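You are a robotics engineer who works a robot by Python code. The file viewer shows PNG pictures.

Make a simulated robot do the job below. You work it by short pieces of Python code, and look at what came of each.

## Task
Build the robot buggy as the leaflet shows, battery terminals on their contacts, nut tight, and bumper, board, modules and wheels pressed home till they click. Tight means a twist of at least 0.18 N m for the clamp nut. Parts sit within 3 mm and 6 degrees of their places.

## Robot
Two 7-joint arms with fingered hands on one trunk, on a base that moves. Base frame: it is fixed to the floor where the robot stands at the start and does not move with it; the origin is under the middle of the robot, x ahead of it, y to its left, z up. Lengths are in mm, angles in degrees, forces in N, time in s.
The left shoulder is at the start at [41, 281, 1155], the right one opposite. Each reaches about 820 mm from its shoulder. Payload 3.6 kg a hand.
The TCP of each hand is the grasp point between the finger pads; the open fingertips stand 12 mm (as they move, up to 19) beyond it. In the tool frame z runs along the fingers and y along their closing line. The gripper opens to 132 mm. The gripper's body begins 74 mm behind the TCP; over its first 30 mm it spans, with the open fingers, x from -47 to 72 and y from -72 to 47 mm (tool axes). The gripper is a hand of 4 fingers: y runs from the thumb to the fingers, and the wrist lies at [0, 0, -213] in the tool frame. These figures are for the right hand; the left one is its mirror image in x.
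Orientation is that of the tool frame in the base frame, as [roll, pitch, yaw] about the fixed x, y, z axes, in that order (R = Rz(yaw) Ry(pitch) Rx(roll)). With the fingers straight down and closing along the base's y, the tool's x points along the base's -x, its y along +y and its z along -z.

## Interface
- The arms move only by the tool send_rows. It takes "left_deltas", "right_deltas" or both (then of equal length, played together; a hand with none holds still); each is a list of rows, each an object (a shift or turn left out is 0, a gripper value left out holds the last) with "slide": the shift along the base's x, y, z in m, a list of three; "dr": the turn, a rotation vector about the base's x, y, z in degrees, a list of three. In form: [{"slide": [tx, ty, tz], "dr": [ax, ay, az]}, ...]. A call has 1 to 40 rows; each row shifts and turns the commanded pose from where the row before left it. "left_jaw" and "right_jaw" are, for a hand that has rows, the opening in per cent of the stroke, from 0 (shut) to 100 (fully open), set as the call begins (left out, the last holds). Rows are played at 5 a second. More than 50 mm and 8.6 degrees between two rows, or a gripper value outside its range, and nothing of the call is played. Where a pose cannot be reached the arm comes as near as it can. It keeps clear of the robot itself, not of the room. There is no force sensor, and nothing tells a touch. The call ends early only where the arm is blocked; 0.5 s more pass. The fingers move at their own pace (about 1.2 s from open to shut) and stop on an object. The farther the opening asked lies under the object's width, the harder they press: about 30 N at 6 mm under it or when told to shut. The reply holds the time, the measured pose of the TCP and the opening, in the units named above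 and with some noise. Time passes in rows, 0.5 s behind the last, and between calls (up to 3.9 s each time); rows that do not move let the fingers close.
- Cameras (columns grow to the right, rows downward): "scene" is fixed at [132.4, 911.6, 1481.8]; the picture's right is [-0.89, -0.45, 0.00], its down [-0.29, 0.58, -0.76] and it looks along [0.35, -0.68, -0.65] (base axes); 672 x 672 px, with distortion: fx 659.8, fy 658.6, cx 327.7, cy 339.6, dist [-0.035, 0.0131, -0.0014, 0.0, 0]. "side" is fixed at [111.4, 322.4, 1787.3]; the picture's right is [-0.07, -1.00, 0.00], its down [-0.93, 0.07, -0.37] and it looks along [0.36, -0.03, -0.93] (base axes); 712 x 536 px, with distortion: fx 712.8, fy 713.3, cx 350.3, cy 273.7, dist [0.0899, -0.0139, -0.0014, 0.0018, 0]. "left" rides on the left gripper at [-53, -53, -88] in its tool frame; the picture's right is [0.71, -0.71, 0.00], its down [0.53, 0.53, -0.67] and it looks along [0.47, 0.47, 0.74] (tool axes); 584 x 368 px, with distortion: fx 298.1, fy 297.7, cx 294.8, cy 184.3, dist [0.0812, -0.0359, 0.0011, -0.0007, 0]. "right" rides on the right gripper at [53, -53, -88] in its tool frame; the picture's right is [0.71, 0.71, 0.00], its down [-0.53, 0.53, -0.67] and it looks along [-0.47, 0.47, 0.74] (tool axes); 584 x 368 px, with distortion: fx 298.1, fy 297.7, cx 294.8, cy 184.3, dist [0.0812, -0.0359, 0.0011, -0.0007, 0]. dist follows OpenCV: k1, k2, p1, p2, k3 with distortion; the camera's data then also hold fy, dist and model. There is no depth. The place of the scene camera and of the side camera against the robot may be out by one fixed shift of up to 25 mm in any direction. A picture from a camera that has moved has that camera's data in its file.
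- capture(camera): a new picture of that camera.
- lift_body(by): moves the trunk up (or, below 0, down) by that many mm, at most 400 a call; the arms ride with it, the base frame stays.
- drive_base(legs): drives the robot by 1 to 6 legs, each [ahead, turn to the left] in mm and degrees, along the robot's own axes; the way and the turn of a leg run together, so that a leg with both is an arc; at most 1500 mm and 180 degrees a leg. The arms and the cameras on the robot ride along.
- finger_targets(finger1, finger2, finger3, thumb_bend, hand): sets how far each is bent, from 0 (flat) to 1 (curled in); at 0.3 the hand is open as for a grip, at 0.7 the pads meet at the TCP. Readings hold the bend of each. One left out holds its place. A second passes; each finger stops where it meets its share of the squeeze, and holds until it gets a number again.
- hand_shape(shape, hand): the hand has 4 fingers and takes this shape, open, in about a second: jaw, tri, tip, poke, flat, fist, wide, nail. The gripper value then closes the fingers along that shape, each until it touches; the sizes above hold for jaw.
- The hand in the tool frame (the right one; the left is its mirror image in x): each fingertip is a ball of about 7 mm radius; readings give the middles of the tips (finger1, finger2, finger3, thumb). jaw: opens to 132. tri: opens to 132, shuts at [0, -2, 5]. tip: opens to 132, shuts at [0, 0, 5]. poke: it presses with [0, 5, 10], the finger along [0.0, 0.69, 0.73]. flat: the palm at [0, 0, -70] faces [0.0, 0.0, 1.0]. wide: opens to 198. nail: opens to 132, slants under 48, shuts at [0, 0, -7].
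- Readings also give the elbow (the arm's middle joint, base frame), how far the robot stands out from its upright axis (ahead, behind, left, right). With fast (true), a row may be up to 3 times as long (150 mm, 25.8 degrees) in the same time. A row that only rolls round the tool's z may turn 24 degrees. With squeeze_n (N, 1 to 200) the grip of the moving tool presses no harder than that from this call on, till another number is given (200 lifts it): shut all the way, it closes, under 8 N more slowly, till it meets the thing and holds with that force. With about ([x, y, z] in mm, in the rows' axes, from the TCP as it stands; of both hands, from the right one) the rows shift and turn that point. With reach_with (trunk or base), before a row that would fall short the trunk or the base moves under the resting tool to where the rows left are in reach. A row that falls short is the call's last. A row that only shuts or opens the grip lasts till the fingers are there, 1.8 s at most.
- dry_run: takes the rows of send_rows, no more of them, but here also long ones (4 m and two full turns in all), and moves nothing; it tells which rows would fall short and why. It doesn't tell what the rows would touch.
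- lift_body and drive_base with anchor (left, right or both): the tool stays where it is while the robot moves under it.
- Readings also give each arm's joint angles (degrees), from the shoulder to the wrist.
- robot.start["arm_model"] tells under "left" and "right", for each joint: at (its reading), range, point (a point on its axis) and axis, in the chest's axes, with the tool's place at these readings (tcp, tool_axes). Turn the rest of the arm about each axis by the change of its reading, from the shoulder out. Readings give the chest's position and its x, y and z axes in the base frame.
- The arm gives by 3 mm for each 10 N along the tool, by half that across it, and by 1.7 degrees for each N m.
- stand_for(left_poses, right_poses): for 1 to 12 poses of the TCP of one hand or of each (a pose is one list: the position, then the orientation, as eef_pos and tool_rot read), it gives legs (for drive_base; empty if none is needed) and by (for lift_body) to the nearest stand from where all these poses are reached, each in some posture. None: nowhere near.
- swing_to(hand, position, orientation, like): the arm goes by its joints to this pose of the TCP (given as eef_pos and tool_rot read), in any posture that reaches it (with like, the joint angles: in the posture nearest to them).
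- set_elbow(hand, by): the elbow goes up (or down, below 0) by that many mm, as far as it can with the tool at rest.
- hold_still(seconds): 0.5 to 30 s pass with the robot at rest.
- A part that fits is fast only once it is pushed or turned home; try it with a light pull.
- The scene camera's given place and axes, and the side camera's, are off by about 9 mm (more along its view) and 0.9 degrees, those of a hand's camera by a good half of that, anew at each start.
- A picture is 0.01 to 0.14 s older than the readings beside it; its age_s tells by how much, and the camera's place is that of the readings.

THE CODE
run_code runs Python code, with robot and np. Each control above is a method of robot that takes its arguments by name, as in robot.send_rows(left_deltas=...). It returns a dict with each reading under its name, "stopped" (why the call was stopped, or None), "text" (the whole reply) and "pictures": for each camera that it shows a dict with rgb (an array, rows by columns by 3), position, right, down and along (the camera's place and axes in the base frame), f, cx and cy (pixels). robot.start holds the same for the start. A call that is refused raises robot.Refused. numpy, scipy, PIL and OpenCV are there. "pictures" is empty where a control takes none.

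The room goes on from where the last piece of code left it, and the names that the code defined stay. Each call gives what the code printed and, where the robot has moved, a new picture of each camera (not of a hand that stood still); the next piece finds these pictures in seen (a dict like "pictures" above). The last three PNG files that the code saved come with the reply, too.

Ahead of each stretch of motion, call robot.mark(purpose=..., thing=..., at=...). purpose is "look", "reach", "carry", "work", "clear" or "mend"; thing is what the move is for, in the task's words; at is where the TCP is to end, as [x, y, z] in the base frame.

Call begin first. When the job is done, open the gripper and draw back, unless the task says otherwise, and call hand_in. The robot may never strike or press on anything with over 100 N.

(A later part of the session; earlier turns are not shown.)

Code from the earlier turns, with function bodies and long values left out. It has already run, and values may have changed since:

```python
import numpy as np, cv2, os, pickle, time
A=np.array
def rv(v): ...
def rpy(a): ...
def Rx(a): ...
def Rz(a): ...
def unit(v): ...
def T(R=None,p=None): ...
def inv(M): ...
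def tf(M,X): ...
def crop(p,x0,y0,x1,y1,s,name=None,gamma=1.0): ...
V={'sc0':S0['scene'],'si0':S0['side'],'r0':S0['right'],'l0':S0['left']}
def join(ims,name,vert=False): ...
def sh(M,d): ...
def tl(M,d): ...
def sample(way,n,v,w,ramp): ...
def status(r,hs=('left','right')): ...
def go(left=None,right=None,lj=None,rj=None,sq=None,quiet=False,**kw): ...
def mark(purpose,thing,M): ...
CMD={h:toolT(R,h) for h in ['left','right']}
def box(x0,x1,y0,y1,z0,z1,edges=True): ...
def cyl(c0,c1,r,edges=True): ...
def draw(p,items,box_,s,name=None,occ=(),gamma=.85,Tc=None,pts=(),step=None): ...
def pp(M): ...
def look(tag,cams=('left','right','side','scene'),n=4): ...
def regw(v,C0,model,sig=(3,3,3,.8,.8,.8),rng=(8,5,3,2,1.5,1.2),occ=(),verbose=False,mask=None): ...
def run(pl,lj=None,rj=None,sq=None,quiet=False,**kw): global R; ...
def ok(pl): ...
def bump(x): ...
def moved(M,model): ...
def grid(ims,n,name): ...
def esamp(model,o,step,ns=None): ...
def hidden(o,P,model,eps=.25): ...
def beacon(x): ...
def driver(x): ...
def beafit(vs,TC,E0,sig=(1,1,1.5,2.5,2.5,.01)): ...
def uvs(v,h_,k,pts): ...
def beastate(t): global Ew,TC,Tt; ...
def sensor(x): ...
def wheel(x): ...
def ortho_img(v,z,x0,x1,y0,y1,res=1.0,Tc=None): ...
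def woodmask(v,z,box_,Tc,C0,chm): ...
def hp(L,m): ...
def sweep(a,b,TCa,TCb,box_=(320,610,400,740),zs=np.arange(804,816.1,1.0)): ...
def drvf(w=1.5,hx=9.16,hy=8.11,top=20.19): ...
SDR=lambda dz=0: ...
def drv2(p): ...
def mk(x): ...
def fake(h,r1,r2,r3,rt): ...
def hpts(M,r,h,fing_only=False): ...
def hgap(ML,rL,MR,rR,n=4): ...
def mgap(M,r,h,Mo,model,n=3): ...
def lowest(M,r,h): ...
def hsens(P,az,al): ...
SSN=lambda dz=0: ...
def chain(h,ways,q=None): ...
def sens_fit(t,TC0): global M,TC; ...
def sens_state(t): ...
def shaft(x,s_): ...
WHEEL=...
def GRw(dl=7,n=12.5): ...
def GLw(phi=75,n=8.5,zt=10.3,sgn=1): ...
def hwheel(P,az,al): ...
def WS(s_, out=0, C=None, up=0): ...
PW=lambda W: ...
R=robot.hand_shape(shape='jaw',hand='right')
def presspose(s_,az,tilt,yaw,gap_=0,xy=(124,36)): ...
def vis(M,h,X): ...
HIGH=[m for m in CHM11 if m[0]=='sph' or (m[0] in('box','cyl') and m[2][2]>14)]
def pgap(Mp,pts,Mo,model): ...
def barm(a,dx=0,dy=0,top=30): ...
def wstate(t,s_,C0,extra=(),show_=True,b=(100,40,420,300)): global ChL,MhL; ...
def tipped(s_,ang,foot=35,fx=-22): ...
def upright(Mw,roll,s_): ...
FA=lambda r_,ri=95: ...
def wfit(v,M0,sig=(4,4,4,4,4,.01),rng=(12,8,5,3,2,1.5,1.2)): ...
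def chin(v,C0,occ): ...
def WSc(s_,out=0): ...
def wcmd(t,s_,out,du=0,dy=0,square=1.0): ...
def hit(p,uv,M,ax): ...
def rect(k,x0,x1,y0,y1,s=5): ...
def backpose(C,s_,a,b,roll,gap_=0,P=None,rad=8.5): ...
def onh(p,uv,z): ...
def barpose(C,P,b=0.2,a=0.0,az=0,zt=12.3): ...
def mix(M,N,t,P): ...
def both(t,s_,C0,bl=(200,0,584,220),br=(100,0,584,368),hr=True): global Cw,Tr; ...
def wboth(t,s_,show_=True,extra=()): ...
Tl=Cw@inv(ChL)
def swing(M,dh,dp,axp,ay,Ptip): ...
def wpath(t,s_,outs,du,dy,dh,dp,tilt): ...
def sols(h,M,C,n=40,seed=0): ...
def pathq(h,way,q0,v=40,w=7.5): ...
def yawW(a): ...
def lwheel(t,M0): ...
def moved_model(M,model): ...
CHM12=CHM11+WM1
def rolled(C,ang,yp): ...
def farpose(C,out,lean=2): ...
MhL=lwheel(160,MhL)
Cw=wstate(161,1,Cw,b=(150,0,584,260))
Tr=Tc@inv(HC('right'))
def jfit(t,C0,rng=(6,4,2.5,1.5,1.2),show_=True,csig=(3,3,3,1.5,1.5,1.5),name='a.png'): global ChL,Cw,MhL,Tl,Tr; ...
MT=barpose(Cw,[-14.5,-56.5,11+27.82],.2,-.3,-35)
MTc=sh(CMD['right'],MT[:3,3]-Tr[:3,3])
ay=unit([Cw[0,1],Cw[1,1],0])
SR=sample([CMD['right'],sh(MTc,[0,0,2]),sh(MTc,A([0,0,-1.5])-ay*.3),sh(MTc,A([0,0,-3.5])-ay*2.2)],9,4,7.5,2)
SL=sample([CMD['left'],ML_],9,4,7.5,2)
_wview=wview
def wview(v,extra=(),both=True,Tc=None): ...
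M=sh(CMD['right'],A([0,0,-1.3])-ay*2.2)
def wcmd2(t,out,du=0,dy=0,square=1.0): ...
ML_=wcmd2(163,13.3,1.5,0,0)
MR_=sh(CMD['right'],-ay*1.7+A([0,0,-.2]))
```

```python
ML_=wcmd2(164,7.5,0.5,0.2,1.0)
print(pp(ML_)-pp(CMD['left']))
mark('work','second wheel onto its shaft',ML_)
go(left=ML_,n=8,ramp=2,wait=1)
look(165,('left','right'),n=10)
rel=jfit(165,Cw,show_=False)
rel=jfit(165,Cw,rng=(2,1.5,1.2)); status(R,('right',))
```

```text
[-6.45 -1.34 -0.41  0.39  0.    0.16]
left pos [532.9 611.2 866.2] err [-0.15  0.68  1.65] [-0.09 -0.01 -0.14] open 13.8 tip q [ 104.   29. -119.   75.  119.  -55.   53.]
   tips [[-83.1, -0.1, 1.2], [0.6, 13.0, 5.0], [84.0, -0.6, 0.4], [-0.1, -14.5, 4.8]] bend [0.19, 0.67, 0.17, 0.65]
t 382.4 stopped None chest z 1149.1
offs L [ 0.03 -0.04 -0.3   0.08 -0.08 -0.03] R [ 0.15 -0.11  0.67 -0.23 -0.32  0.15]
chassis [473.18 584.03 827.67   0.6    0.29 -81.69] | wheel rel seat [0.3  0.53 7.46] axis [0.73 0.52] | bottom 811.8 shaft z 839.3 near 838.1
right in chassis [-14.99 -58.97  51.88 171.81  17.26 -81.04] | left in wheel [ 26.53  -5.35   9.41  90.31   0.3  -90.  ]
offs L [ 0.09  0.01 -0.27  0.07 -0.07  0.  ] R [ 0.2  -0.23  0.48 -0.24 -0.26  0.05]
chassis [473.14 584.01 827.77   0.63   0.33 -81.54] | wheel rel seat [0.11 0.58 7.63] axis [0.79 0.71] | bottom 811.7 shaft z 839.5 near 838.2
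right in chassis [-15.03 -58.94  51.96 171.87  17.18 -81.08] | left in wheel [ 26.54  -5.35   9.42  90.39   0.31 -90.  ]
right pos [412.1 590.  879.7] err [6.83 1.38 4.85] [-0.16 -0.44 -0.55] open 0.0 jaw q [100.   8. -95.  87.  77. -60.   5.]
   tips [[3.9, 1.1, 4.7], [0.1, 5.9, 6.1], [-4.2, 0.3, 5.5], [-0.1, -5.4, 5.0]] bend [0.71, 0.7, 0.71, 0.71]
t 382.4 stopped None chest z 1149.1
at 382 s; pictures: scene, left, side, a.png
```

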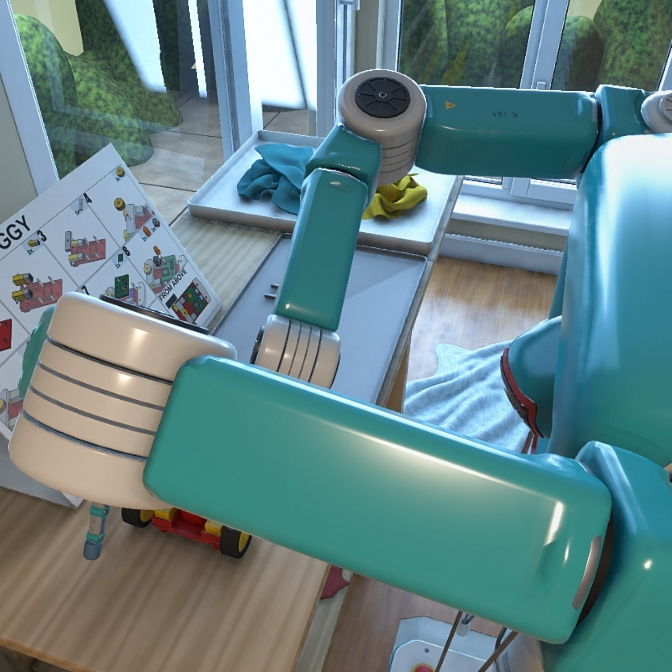

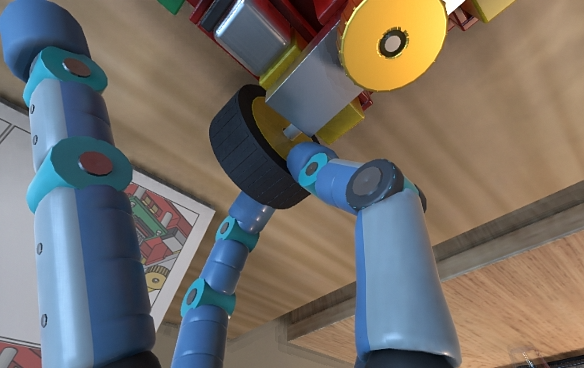

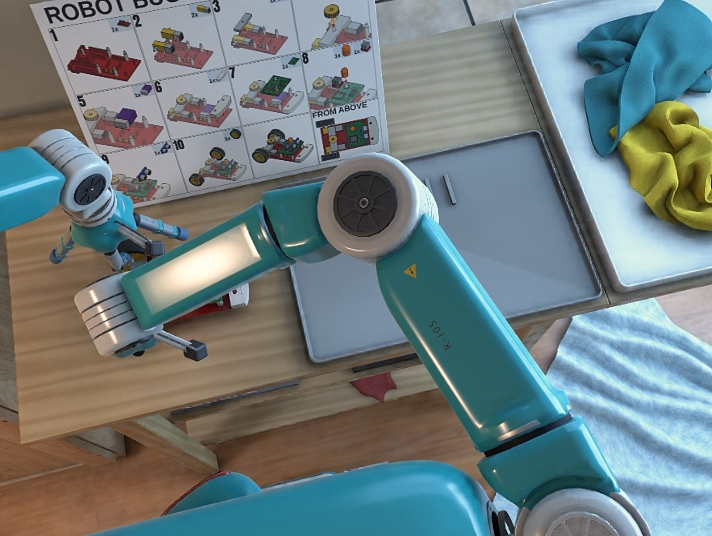

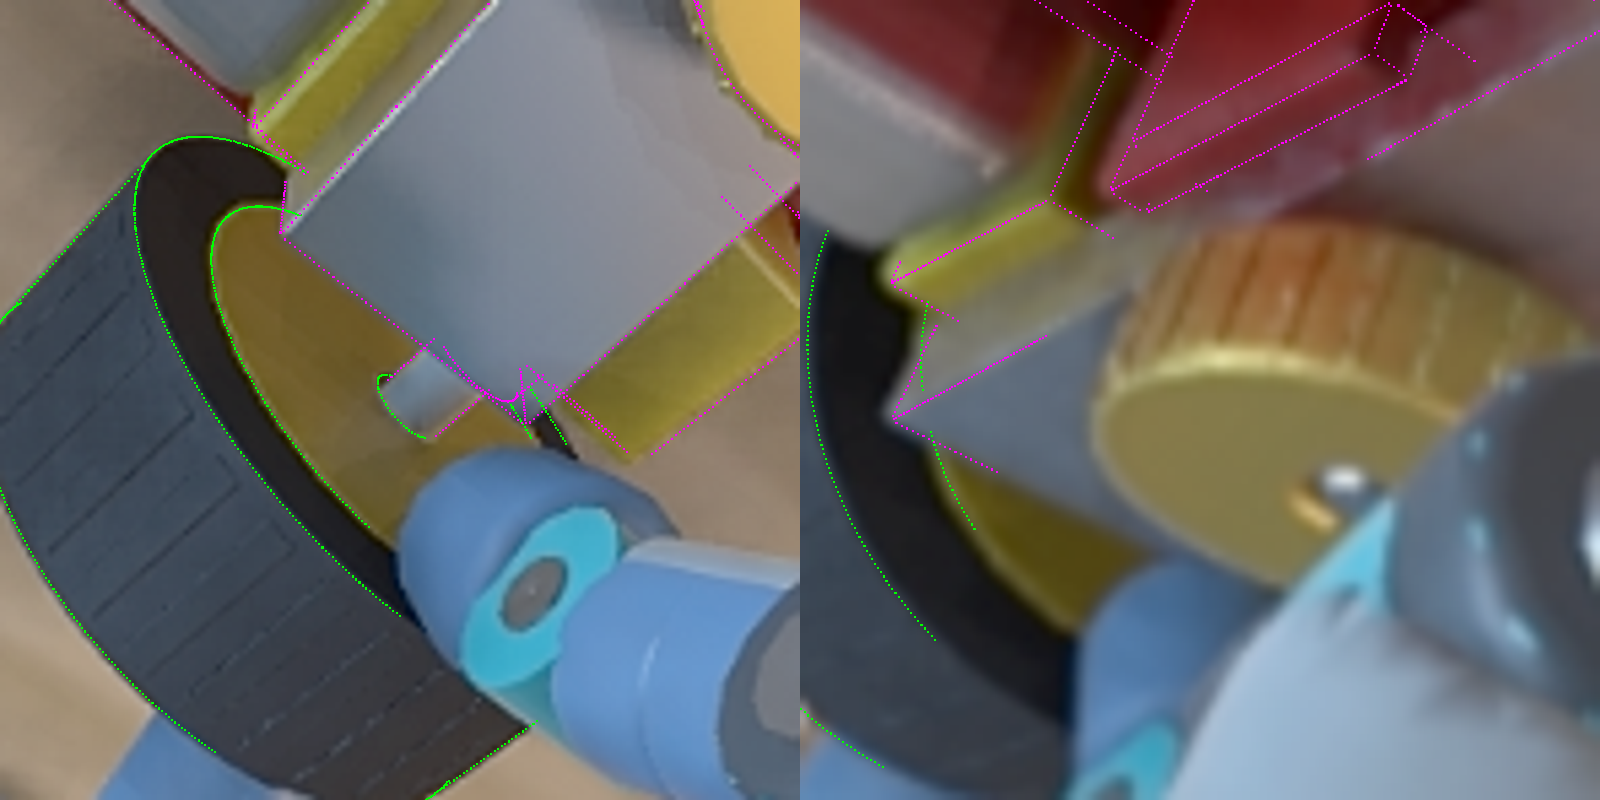

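```python
axp=tf(Cw,[-14.4,47,11]); ay=Cw[:3,1]; ax=Cw[:3,0]
BARM=[box(-12.4,10,-40.5,41.5,22,29.8),box(-25.7,13.3,22,40.4,0,22)]
for dh in (0,4,7,10):
    M=sh(swing(Tl,dh,0,axp,ay,[0,0,5]),-ay*7.4)
    print(dh,tf(inv(Cw),tf(M,A(R['left_fingertips'])[3])).round(1),mgap(M,R,'left',Cw,BARM,2),lowest(M,R,'left'),hgap(M,R,Tr,R,1))
def wpath2(t,outs,du,dy,dh,tilt):
    Ms=[]
    for o,f,g in outs:
        M=swing(wcmd2(t,o,du,dy,1.0),dh*f,0,axp,ay,[0,0,5])
        Rt=rv(-ax*tilt*g); c=tf(Cw,[-14.4,46.8+max(o,0),11]); Ms.append(T(Rt,c-Rt@c)@M)
    return Ms
outs=[(7,.2,0),(5.8,.5,0),(4.4,.85,0),(3,1,.05),(1.8,1,.15),(.6,1,.35),(-.5,1,.55),(-1.6,1,.75),(-2.7,1,.9),(-3.5,1,1),(-3.8,1,1),(-3.8,1,1)]
Ms=wpath2(165,outs,0.4,0.5,7,1.5)
for M in [CMD['left']]+Ms[::3]: print(pp(inv(Cw)@M))
fr=[0,0,.1,.2,.35,.5,.65,.8,.9,1,1,1]
Rs=[sh(CMD['right'],(ay*3.2+A([0,0,-.7]))*f) for f in fr]
pl={'left':[CMD['left']]+Ms,'right':[CMD['right']]+Rs}; ok(pl)
```

```text
0 [-18.5  41.7  33. ] [(-1.3, 'th0', [-19.0, 42.0, 33.0]), (2.9, 'th0', [-19.0, 42.0, 33.0])] (853.1, 'th0') [('Lca-Rpa', 21.3)]
4 [-20.   41.7  32.7] [(-0.0, 'th0', [-20.0, 42.0, 33.0]), (2.5, 'th0', [-20.0, 42.0, 33.0])] (852.8, 'th0') [('Lca-Rpa', 15.5)]
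7 [-21.2  41.7  32.3] [(0.9, 'th0', [-21.0, 42.0, 32.0]), (2.2, 'th0', [-21.0, 42.0, 32.0])] (849.4, 'f30') [('Lca-Rpa', 12.1)]
10 [-22.3  41.7  31.9] [(1.8, 'th0', [-22.0, 42.0, 32.0]), (1.9, 'th0', [-22.0, 42.0, 32.0])] (844.6, 'f30') [('Lca-Rpa', 9.7)]
[-17.62  63.56  35.98 179.53  -1.56 179.76]
[ -18.43   63.23   36.05 -179.67   -0.17 -179.55]
[ -20.86   59.26   35.52 -179.55    5.43 -179.54]
[ -20.86   56.08   35.4  -178.8     5.43 -179.47]
[ -20.86   53.37   35.37 -178.12    5.42 -179.4 ]
DRY: ['every row is in reach']
at 382 s; pictures: scene, side
```

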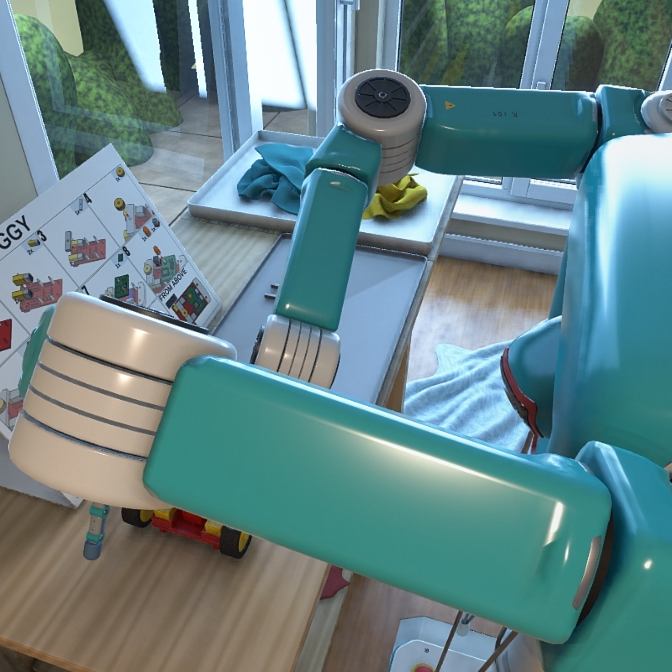

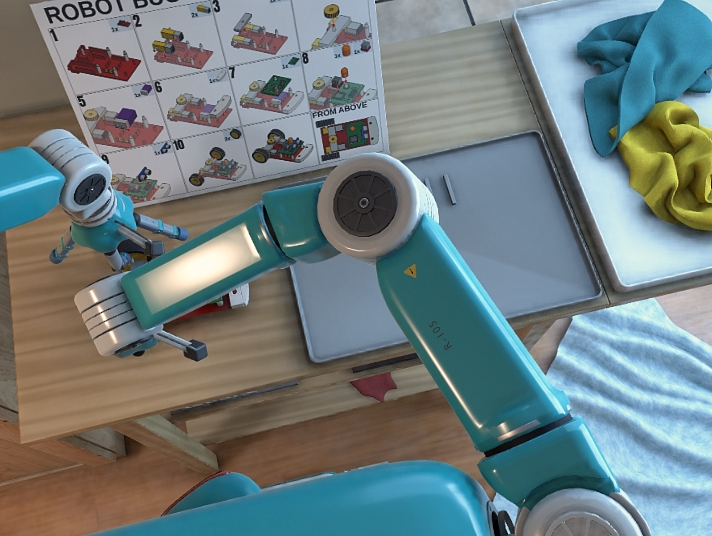

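```python
def wpath2(t,outs,du,dy,dh,dp,tilt):
    Ms=[]
    for o,f,g in outs:
        M=swing(wcmd2(t,o,du,dy,1.0),dh*f,dp*f,axp,ay,[0,0,5])
        Rt=rv(-ax*tilt*g); c=tf(Cw,[-14.4,46.8+max(o,0),11]); Ms.append(T(Rt,c-Rt@c)@M)
    return Ms
Ms=wpath2(165,outs,0.4,0.5,7,4,1.5)
pl={'left':[CMD['left']]+Ms,'right':[CMD['right']]+Rs}
mark('work','second wheel: press home',Ms[-1])
run(pl)
look(166,('left','right'),n=10)
MhL=MhL@T(Rz(0)); Mh_=MhL.copy(); Mh_[:3,3]+=A([-1.4,0,-.4]); MhL=Mh_
rel=jfit(166,Cw,show_=False)
rel=jfit(166,Cw,rng=(2,1.5,1.2))
```

```text
left pos [524.6 614.3 865.5] err [2.6  0.78 2.1 ] [-0.07 -0.86  0.08] open 13.8 tip q [ 103.   34. -118.   79.  122.  -51.   49.]
   tips [[-83.1, -0.1, 1.2], [0.6, 13.0, 5.0], [84.0, -0.6, 0.4], [-0.6, -12.4, 4.9]] bend [0.18, 0.66, 0.17, 0.65]
right pos [411.9 589.6 878. ] err [3.47 0.51 3.81] [-0.06 -0.1  -0.29] open 0.0 jaw q [100.   8. -94.  87.  77. -60.   4.]
   tips [[3.9, 1.1, 4.7], [0.1, 5.9, 6.1], [-4.2, 0.3, 5.5], [-0.1, -5.4, 5.0]] bend [0.71, 0.7, 0.71, 0.71]
t 384.9 stopped None chest z 1147.9
offs L [ 0.12 -0.24 -0.04  0.04 -0.06 -0.08] R [-0.39 -0.28  0.07 -0.11 -0.27  0.32]
chassis [473.56 583.73 827.06   0.92   0.39 -81.63] | wheel rel seat [ 0.29 -0.66  0.14] axis [0.63 0.23] | bottom 811.4 shaft z 839.1 near 837.2
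right in chassis [-14.93 -58.89  51.8  171.73  16.55 -81.07] | left in wheel [ 26.73  -5.51   8.63  91.9    1.09 -89.98]
offs L [ 0.09 -0.24 -0.04  0.03 -0.05 -0.07] R [-0.41 -0.29  0.15 -0.08 -0.22  0.3 ]
chassis [473.57 583.69 826.98   0.88   0.32 -81.63] | wheel rel seat [ 0.11 -0.78  0.45] axis [1.02 0.34] | bottom 811.1 shaft z 838.9 near 837.2
right in chassis [-14.92 -58.88  51.78 171.71  16.56 -81.06] | left in wheel [ 27.    -5.4    8.46  92.23   1.22 -89.97]
at 385 s; pictures: scene, left, side, a.png
```

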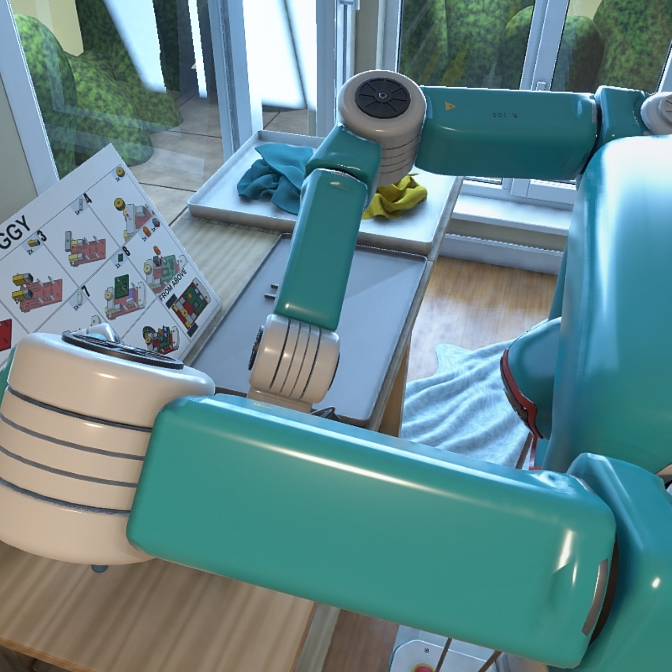

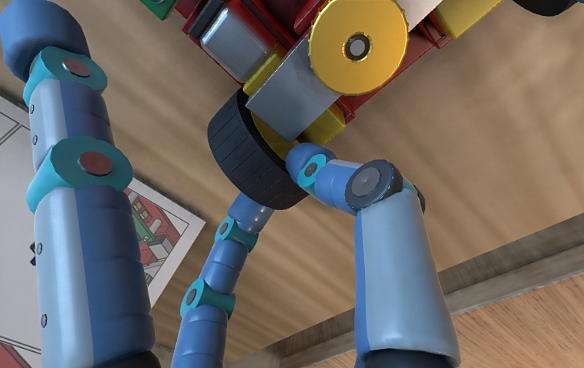

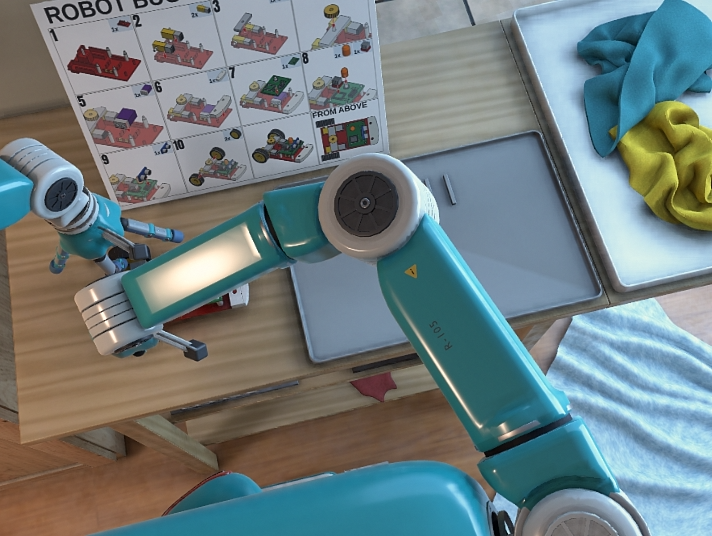

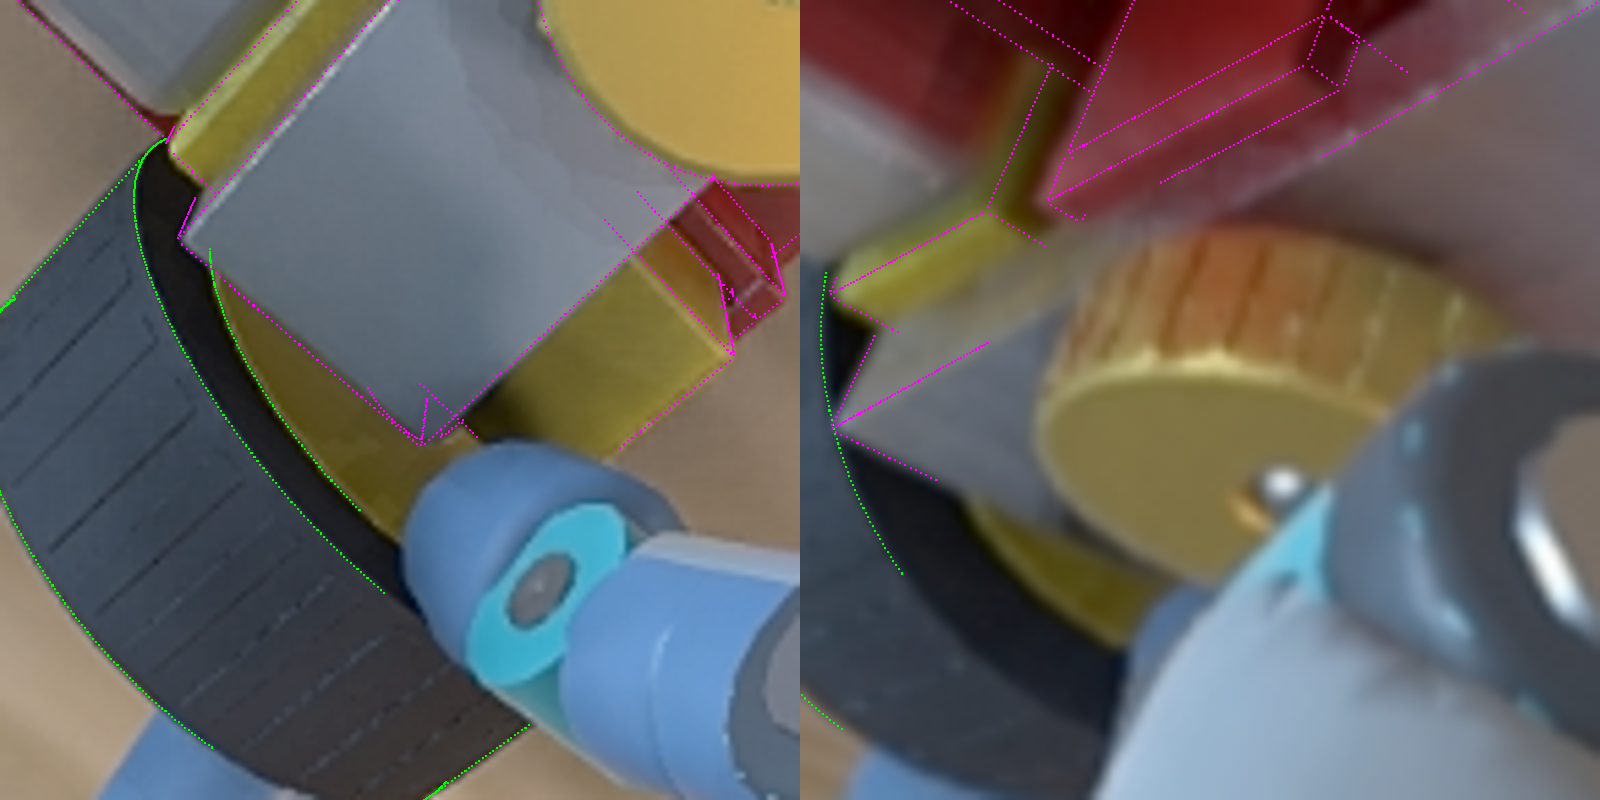

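```python
ay=Cw[:3,1]; ax=Cw[:3,0]; c=tf(Cw,[-14.4,47,11]); Rt=rv(-ax*1.0)
M=sh(T(Rt,c-Rt@c)@CMD['left'],-ay*2.4); Mr=sh(CMD['right'],ay*1.0+A([0,0,-.6]))
mark('work','second wheel: press home',M)
go(left=M,right=Mr,n=4,ramp=1.5,wait=2)
look(167,('left','right'),n=10)
rel=jfit(167,Cw,rng=(4,2.5,1.5,1.2),show_=False)
rel=jfit(167,Cw,rng=(2,1.5,1.2),show_=False)
join([crop(V['l%d'%t],200,60,350,210,5.5,None,.6) for t in (166,167)],'a.png')
join([crop(V['r%d'%t],90,110,200,220,7,None,.6) for t in (166,167)],'b.png')
```

```text
left pos [521.8 614.6 866.1] err [1.75 1.37 2.84] [-0.01 -0.65 -0.13] open 13.8 tip q [ 102.   34. -117.   78.  123.  -52.   48.]
   tips [[-83.1, -0.1, 1.2], [-0.2, 13.8, 4.8], [84.0, -0.6, 0.4], [0.2, -12.0, 5.0]] bend [0.18, 0.66, 0.17, 0.66]
right pos [412.  589.6 877.9] err [2.58 0.36 4.3 ] [ 0.03 -0.07 -0.26] open 0.0 jaw q [100.   9. -94.  87.  77. -60.   4.]
   tips [[3.9, 1.1, 4.7], [0.1, 5.9, 6.1], [-4.2, 0.3, 5.5], [-0.3, -5.1, 4.1]] bend [0.71, 0.7, 0.71, 0.71]
t 386.2 stopped None chest z 1147.9
offs L [ 0.03  0.33  0.2   0.01 -0.05 -0.09] R [ 0.4   0.12 -0.53 -0.08 -0.18  0.37]
chassis [472.44 583.78 827.08   0.66   0.31 -81.48] | wheel rel seat [ 0.12 -0.94  0.33] axis [ 1.24 -0.05] | bottom 811.0 shaft z 838.8 near 837.5
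right in chassis [-14.95 -58.87  51.81 171.61  16.73 -81.28] | left in wheel [ 27.44  -5.38   7.61  93.47   0.6  -89.95]
offs L [ 0.02  0.29  0.16  0.01 -0.04 -0.09] R [ 0.44  0.15 -0.47 -0.02 -0.16  0.35]
chassis [472.43 583.74 827.02   0.66   0.22 -81.48] | wheel rel seat [ 0.04 -1.01  0.49] axis [ 1.45 -0.04] | bottom 810.8 shaft z 838.7 near 837.4
right in chassis [-14.93 -58.87  51.83 171.59  16.72 -81.27] | left in wheel [ 27.61  -5.32   7.53  93.67   0.63 -89.95]
at 386 s; pictures: scene, side, a.png, b.png
```

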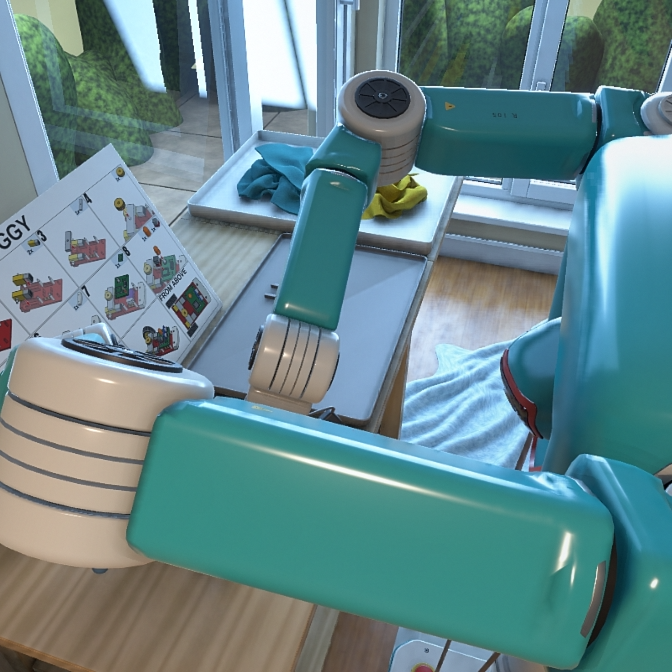

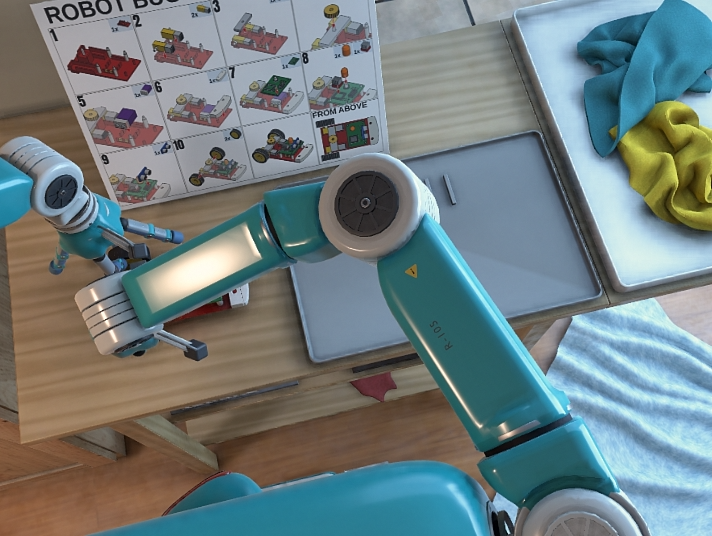

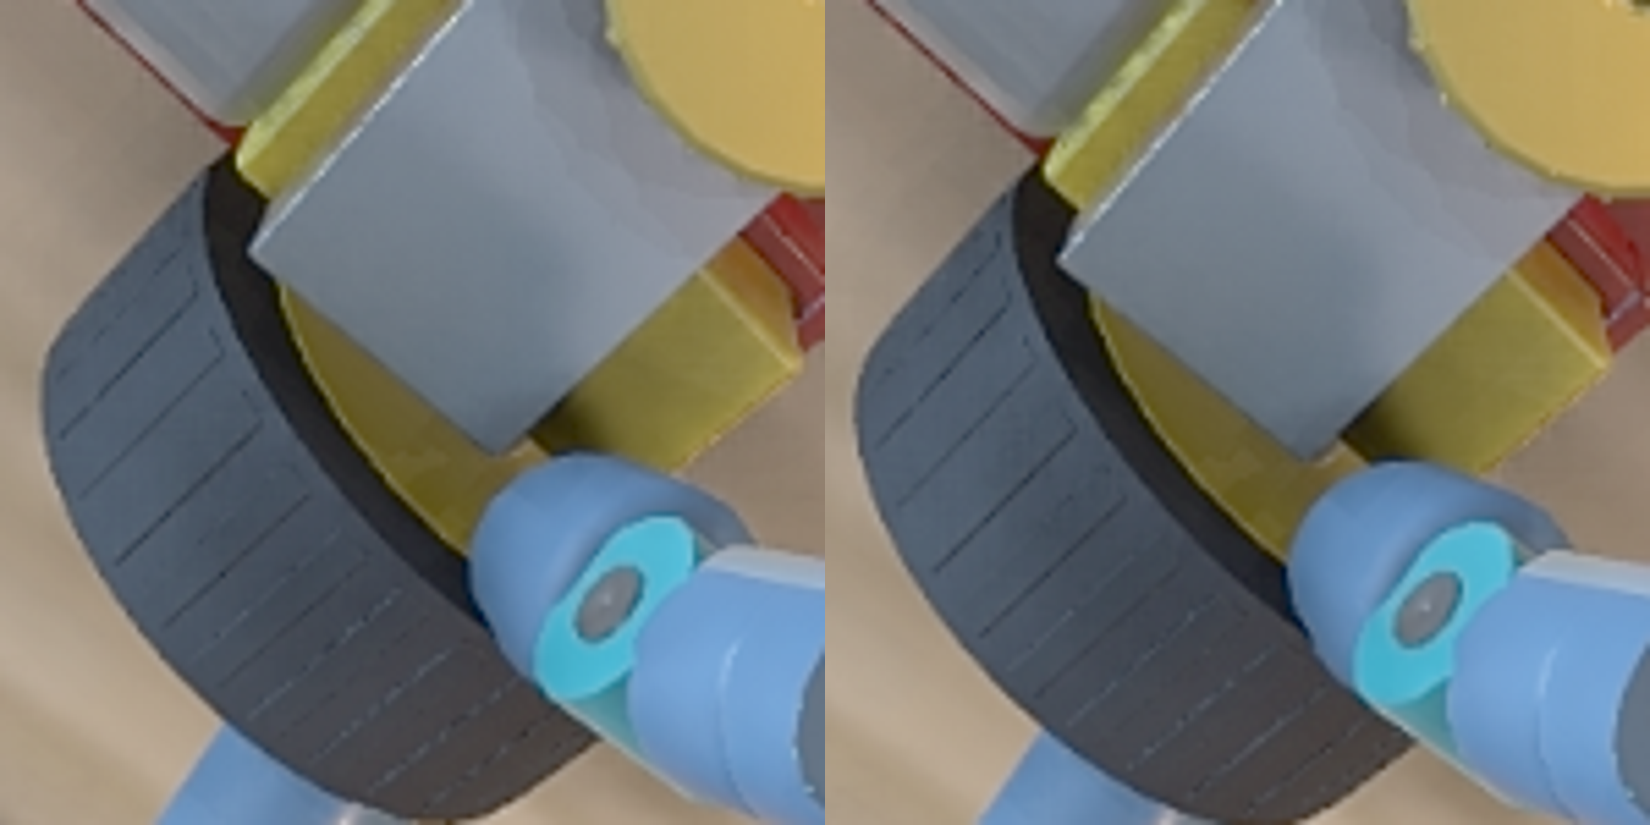

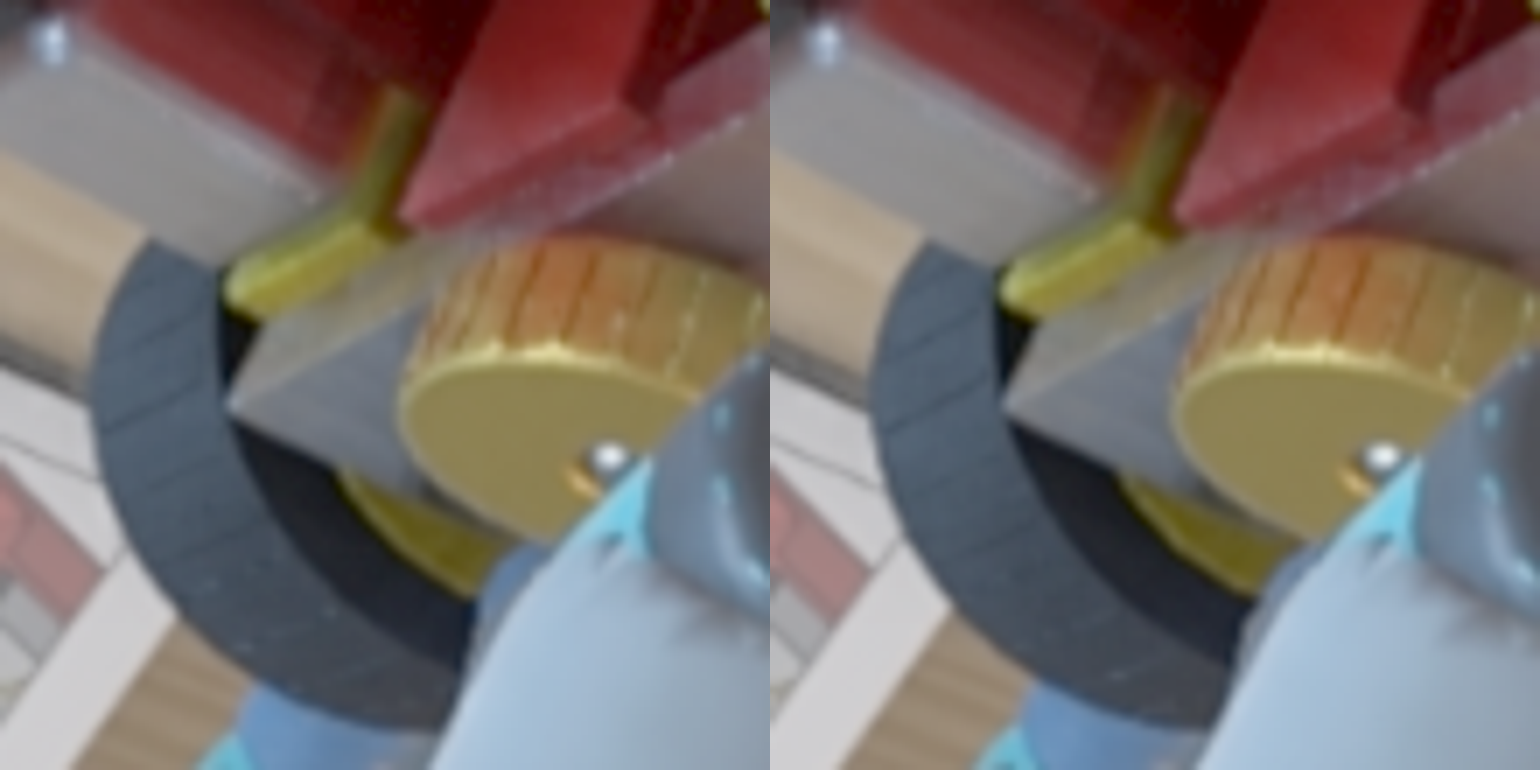

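```python
ay=Cw[:3,1]; ax=Cw[:3,0]; c=tf(Cw,[-14.4,47,11]); Rt=rv(ax*2.2)
M=sh(T(Rt,c-Rt@c)@CMD['left'],ay*8.0); Mr=sh(CMD['right'],-ay*2.5)
mark('work','second wheel: light pull',M)
go(left=M,right=Mr,n=6,ramp=1.5,wait=1)
look(168,('left','right'),n=10)
Mh_=MhL.copy(); MhL=T(Rx(0))@inv(T(rpy([90.5,.6,-90]),[27.3,-5.35,9.4]))
rel=jfit(168,Cw,rng=(6,4,2.5,1.5,1.2),show_=False)
rel=jfit(168,Cw,rng=(2,1.5,1.2),show_=False)
rel=jfit(168,Cw,rng=(2,1.5,1.2),show_=False)
join([crop(V['l%d'%t],200,60,350,210,5.5,None,.6) for t in (167,168)],'a.png')
join([crop(V['r%d'%t],90,110,200,220,7,None,.6) for t in (167,168)],'b.png')
```

```text
left pos [524.6 614.5 864.4] err [-2.43  0.22  0.89] [-0.22  0.13  0.1 ] open 13.8 tip q [ 102.   34. -118.   79.  122.  -51.   50.]
   tips [[-83.1, -0.1, 1.2], [-0.3, 12.7, 4.0], [84.0, -0.6, 0.4], [0.0, -13.4, 5.7]] bend [0.18, 0.67, 0.17, 0.66]
right pos [412.5 590.2 878.3] err [5.55 1.33 4.73] [ 0.03 -0.39 -0.59] open 0.0 jaw q [100.   8. -94.  87.  77. -60.   4.]
   tips [[3.9, 1.1, 4.7], [0.1, 5.9, 6.1], [-4.2, 0.3, 5.5], [-0.3, -5.1, 4.1]] bend [0.71, 0.7, 0.71, 0.71]
t 387.8 stopped None chest z 1147.9
offs L [ 0.04  0.04  0.21 -0.   -0.    0.02] R [ 0.    0.07 -0.44 -0.03 -0.02 -0.09]
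chassis [473.15 583.55 826.94   0.02  -0.07 -81.89] | wheel rel seat [-0.14 -0.85  0.27] axis [ 0.98 -0.07] | bottom 810.0 shaft z 837.9 near 837.9
right in chassis [-15.05 -59.22  51.83 171.61  17.62 -80.74] | left in wheel [ 26.88  -5.67   8.74  91.12   0.89 -89.99]
offs L [ 0.03  0.06  0.22 -0.    0.01  0.02] R [-0.02  0.07 -0.44  0.01 -0.01 -0.11]
chassis [473.17 583.5  826.99   0.01  -0.14 -81.91] | wheel rel seat [-0.17 -0.9   0.31] axis [ 1.06 -0.04] | bottom 810.0 shaft z 838.0 near 837.9
right in chassis [-15.04 -59.22  51.79 171.6   17.64 -80.73] | left in wheel [ 26.86  -5.68   8.73  91.18   0.93 -89.99]
offs L [ 0.03  0.06  0.23 -0.    0.01  0.02] R [-0.03  0.07 -0.46  0.01 -0.01 -0.11]
chassis [473.16 583.48 827.05   0.01  -0.15 -81.93] | wheel rel seat [-0.2  -0.92  0.29] axis [ 1.04 -0.07] | bottom 810.0 shaft z 838.0 near 838.0
right in chassis [-15.02 -59.21  51.75 171.59  17.65 -80.71] | left in wheel [ 26.84  -5.69   8.75  91.16   0.93 -89.99]
at 388 s; pictures: scene, side, a.png, b.png
```

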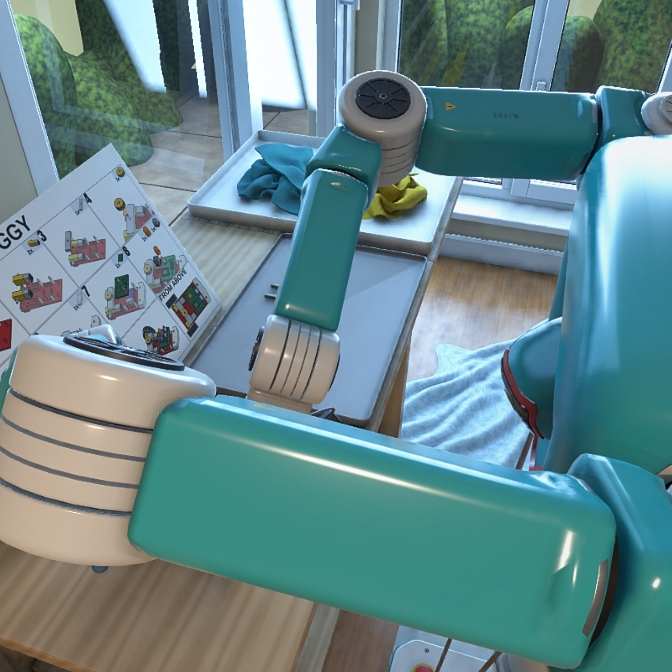

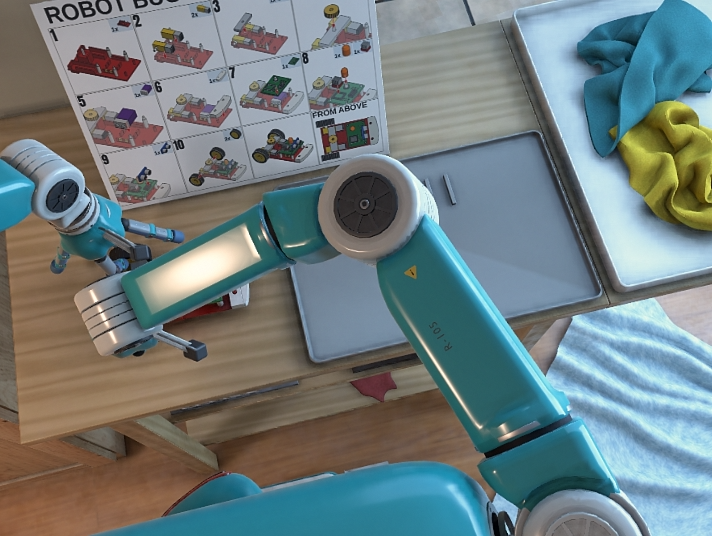

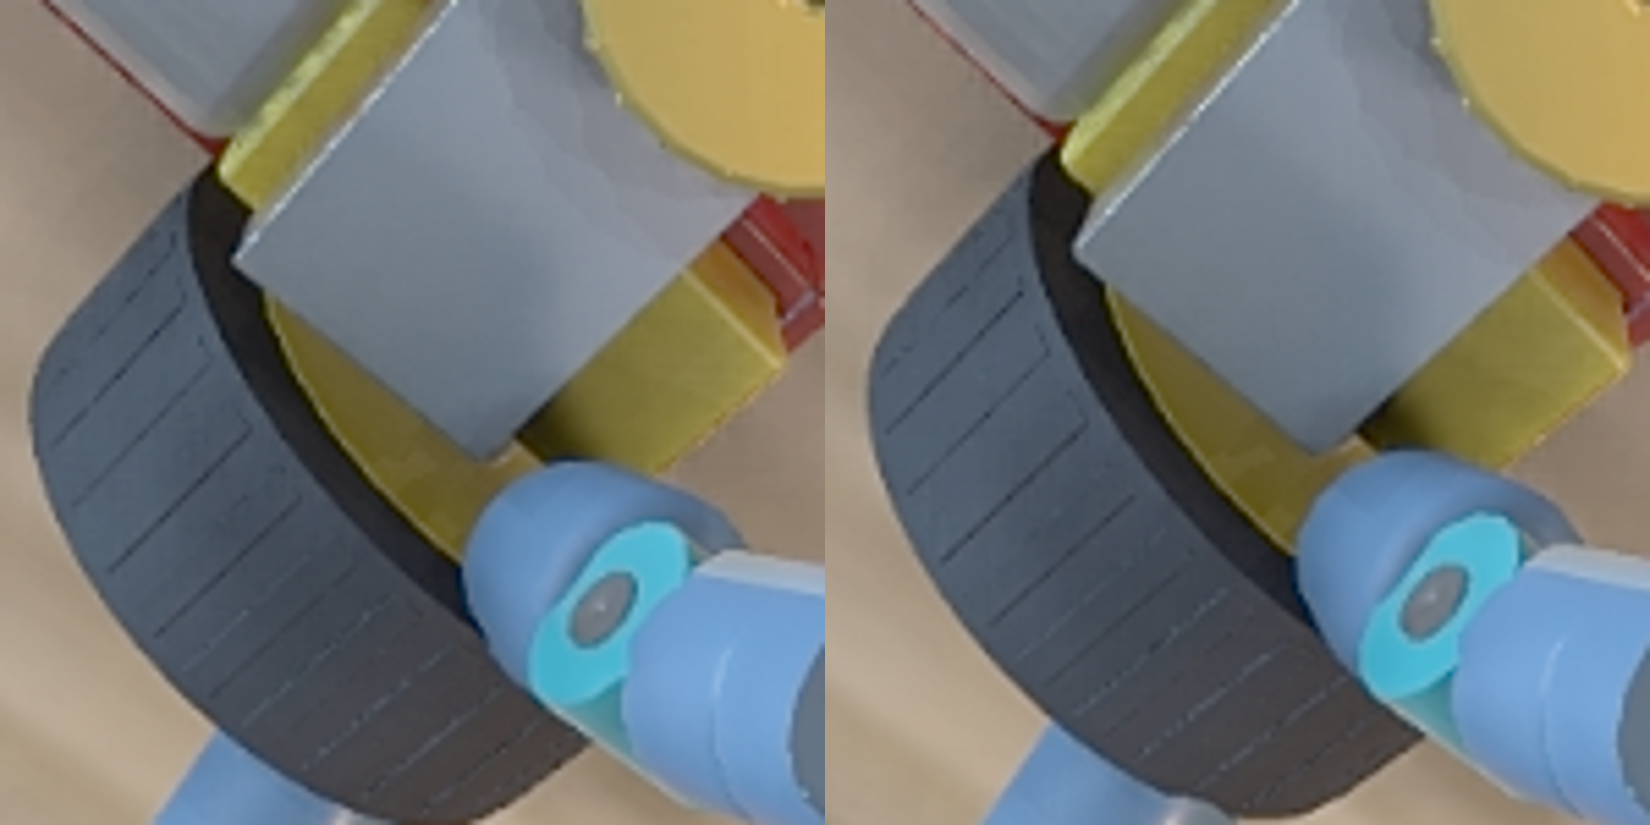

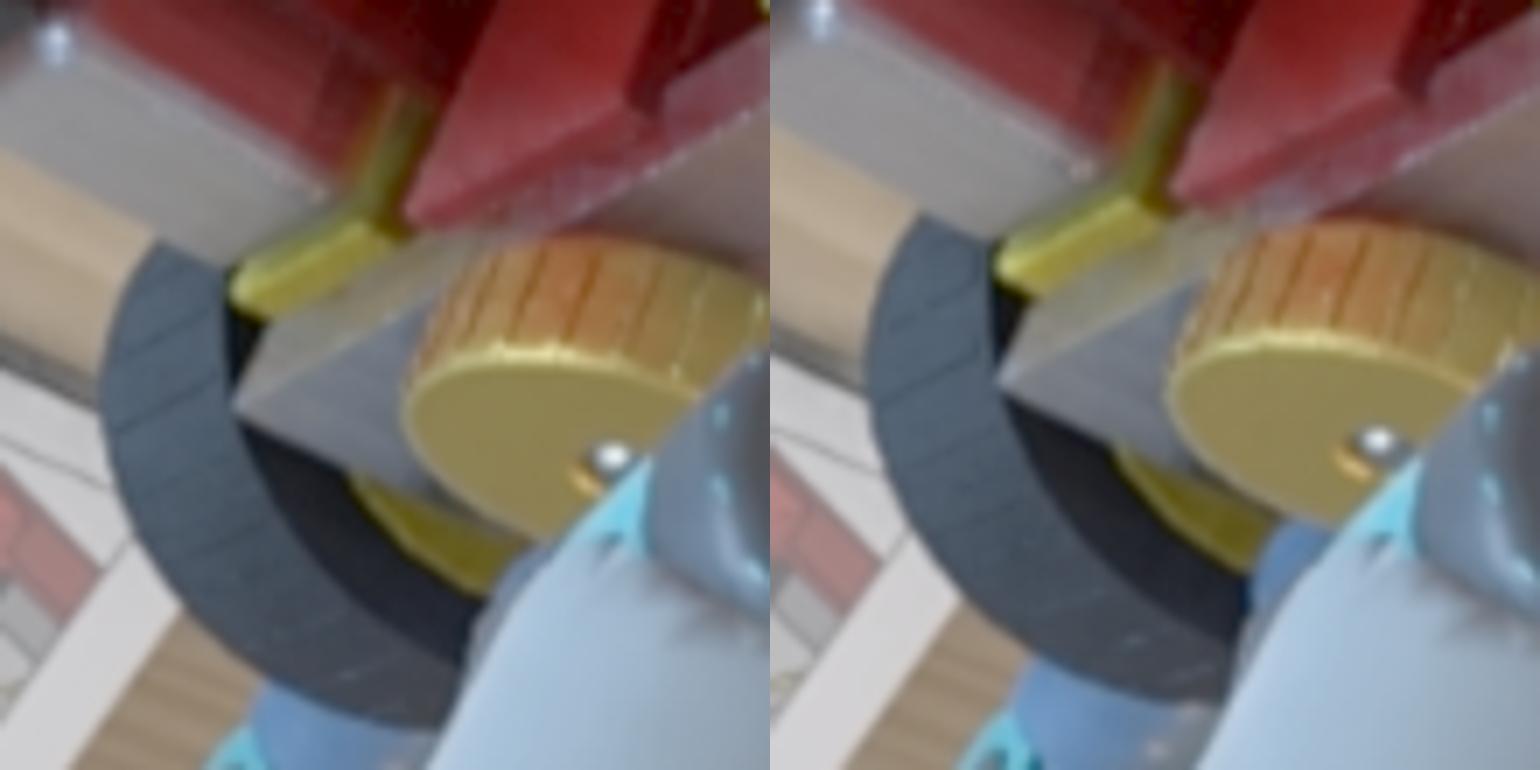

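```python
ay=Cw[:3,1]
L0=sh(CMD['left'],-ay*2.2); L1=sh(L0,A([0,3,55])+ay*3); R0=sh(CMD['right'],ay*1.5+A([0,0,1.5])); R1=sh(tl(R0,[0,0,-58]),[0,0,0])
plA={'left':[CMD['left'],L0,L0,L0]+sample([L0,L1],5,20,7.5,2)[1:],'right':[CMD['right'],R0,R0,R0]+sample([R0,R1],5,20,7.5,2)[1:]}
for a,b in zip(plA['left'][3:],plA['right'][3:]): print(mgap(a,FA(19),'left',Cw,HIGH+BARM,1),hgap(a,FA(19),b,R,1))
mark('clear','buggy',L1)
run(plA,lj=26)
look(169,n=10)
WM2=moved_model(WSc(1,0.3),[WHEEL[0],WHEEL[1],WHEEL[3]]); CHM13=CHM12+WM2
ims=[]
for v in ('l169','r169'):
    Tc=regw(v,Cw,CHM13,sig=(4,4,4,1.5,1.5,1.5),verbose=True)
    ims.append(draw(V[v],[(Cw,CHM13)],(0,0,584,260),3,None,Tc=Tc,occ=wview(v,Tc=Tc)[2]))
join(ims,'a.png',vert=True)
```

```text
[(1.3, 'th0', [-22.0, 36.0, 32.0])] [('Lca-Rpa', 17.4)]
[(4.3, 'th0', [-22.0, 37.0, 37.0])] [('Lca-Rpa', 18.5)]
[(15.5, 'th0', [-23.0, 38.0, 51.0])] [('Lca-Rpa', 21.6)]
[(30.9, 'th0', [-24.0, 39.0, 67.0])] [('Lca-Rpa', 25.9)]
[(43.2, 'th0', [-25.0, 40.0, 81.0])] [('Lca-Rpa', 29.9)]
[(47.9, 'th0', [-25.0, 40.0, 87.0])] [('Lca-Rpa', 31.6)]
left pos [526.4 619.2 920. ] err [-1.42  1.81  1.49] [-0.28 -0.08  0.02] open 27.1 tip q [ 108.   38. -116.   81.  124.  -56.   49.]
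   tips [[-92.3, -0.2, -6.0], [0.1, 20.3, 5.0], [96.2, -0.1, -7.7], [0.7, -19.8, 5.2]] bend [0.09, 0.62, 0.06, 0.62]
right pos [399.  575.1 927.6] err [ 4.14 -0.71 -2.28] [-0.16 -0.13 -0.42] open 0.0 jaw q [104.  14. -90.  95.  80. -64.   6.]
   tips [[3.9, 1.1, 4.7], [0.1, 5.9, 6.1], [-4.2, 0.3, 5.5], [0.1, -5.3, 5.4]] bend [0.71, 0.7, 0.71, 0.71]
t 390.2 stopped None chest z 1148.1
fit [-1.51 -0.39 -1.2   2.07  0.7   0.09] | n [(664, 722)] med px [0.3]
fit [-1.17  0.58 -2.13  0.44  0.35  0.49] | n [(1338, 1522)] med px [0.37]
at 390 s; pictures: scene, right, left, side, a.png
```

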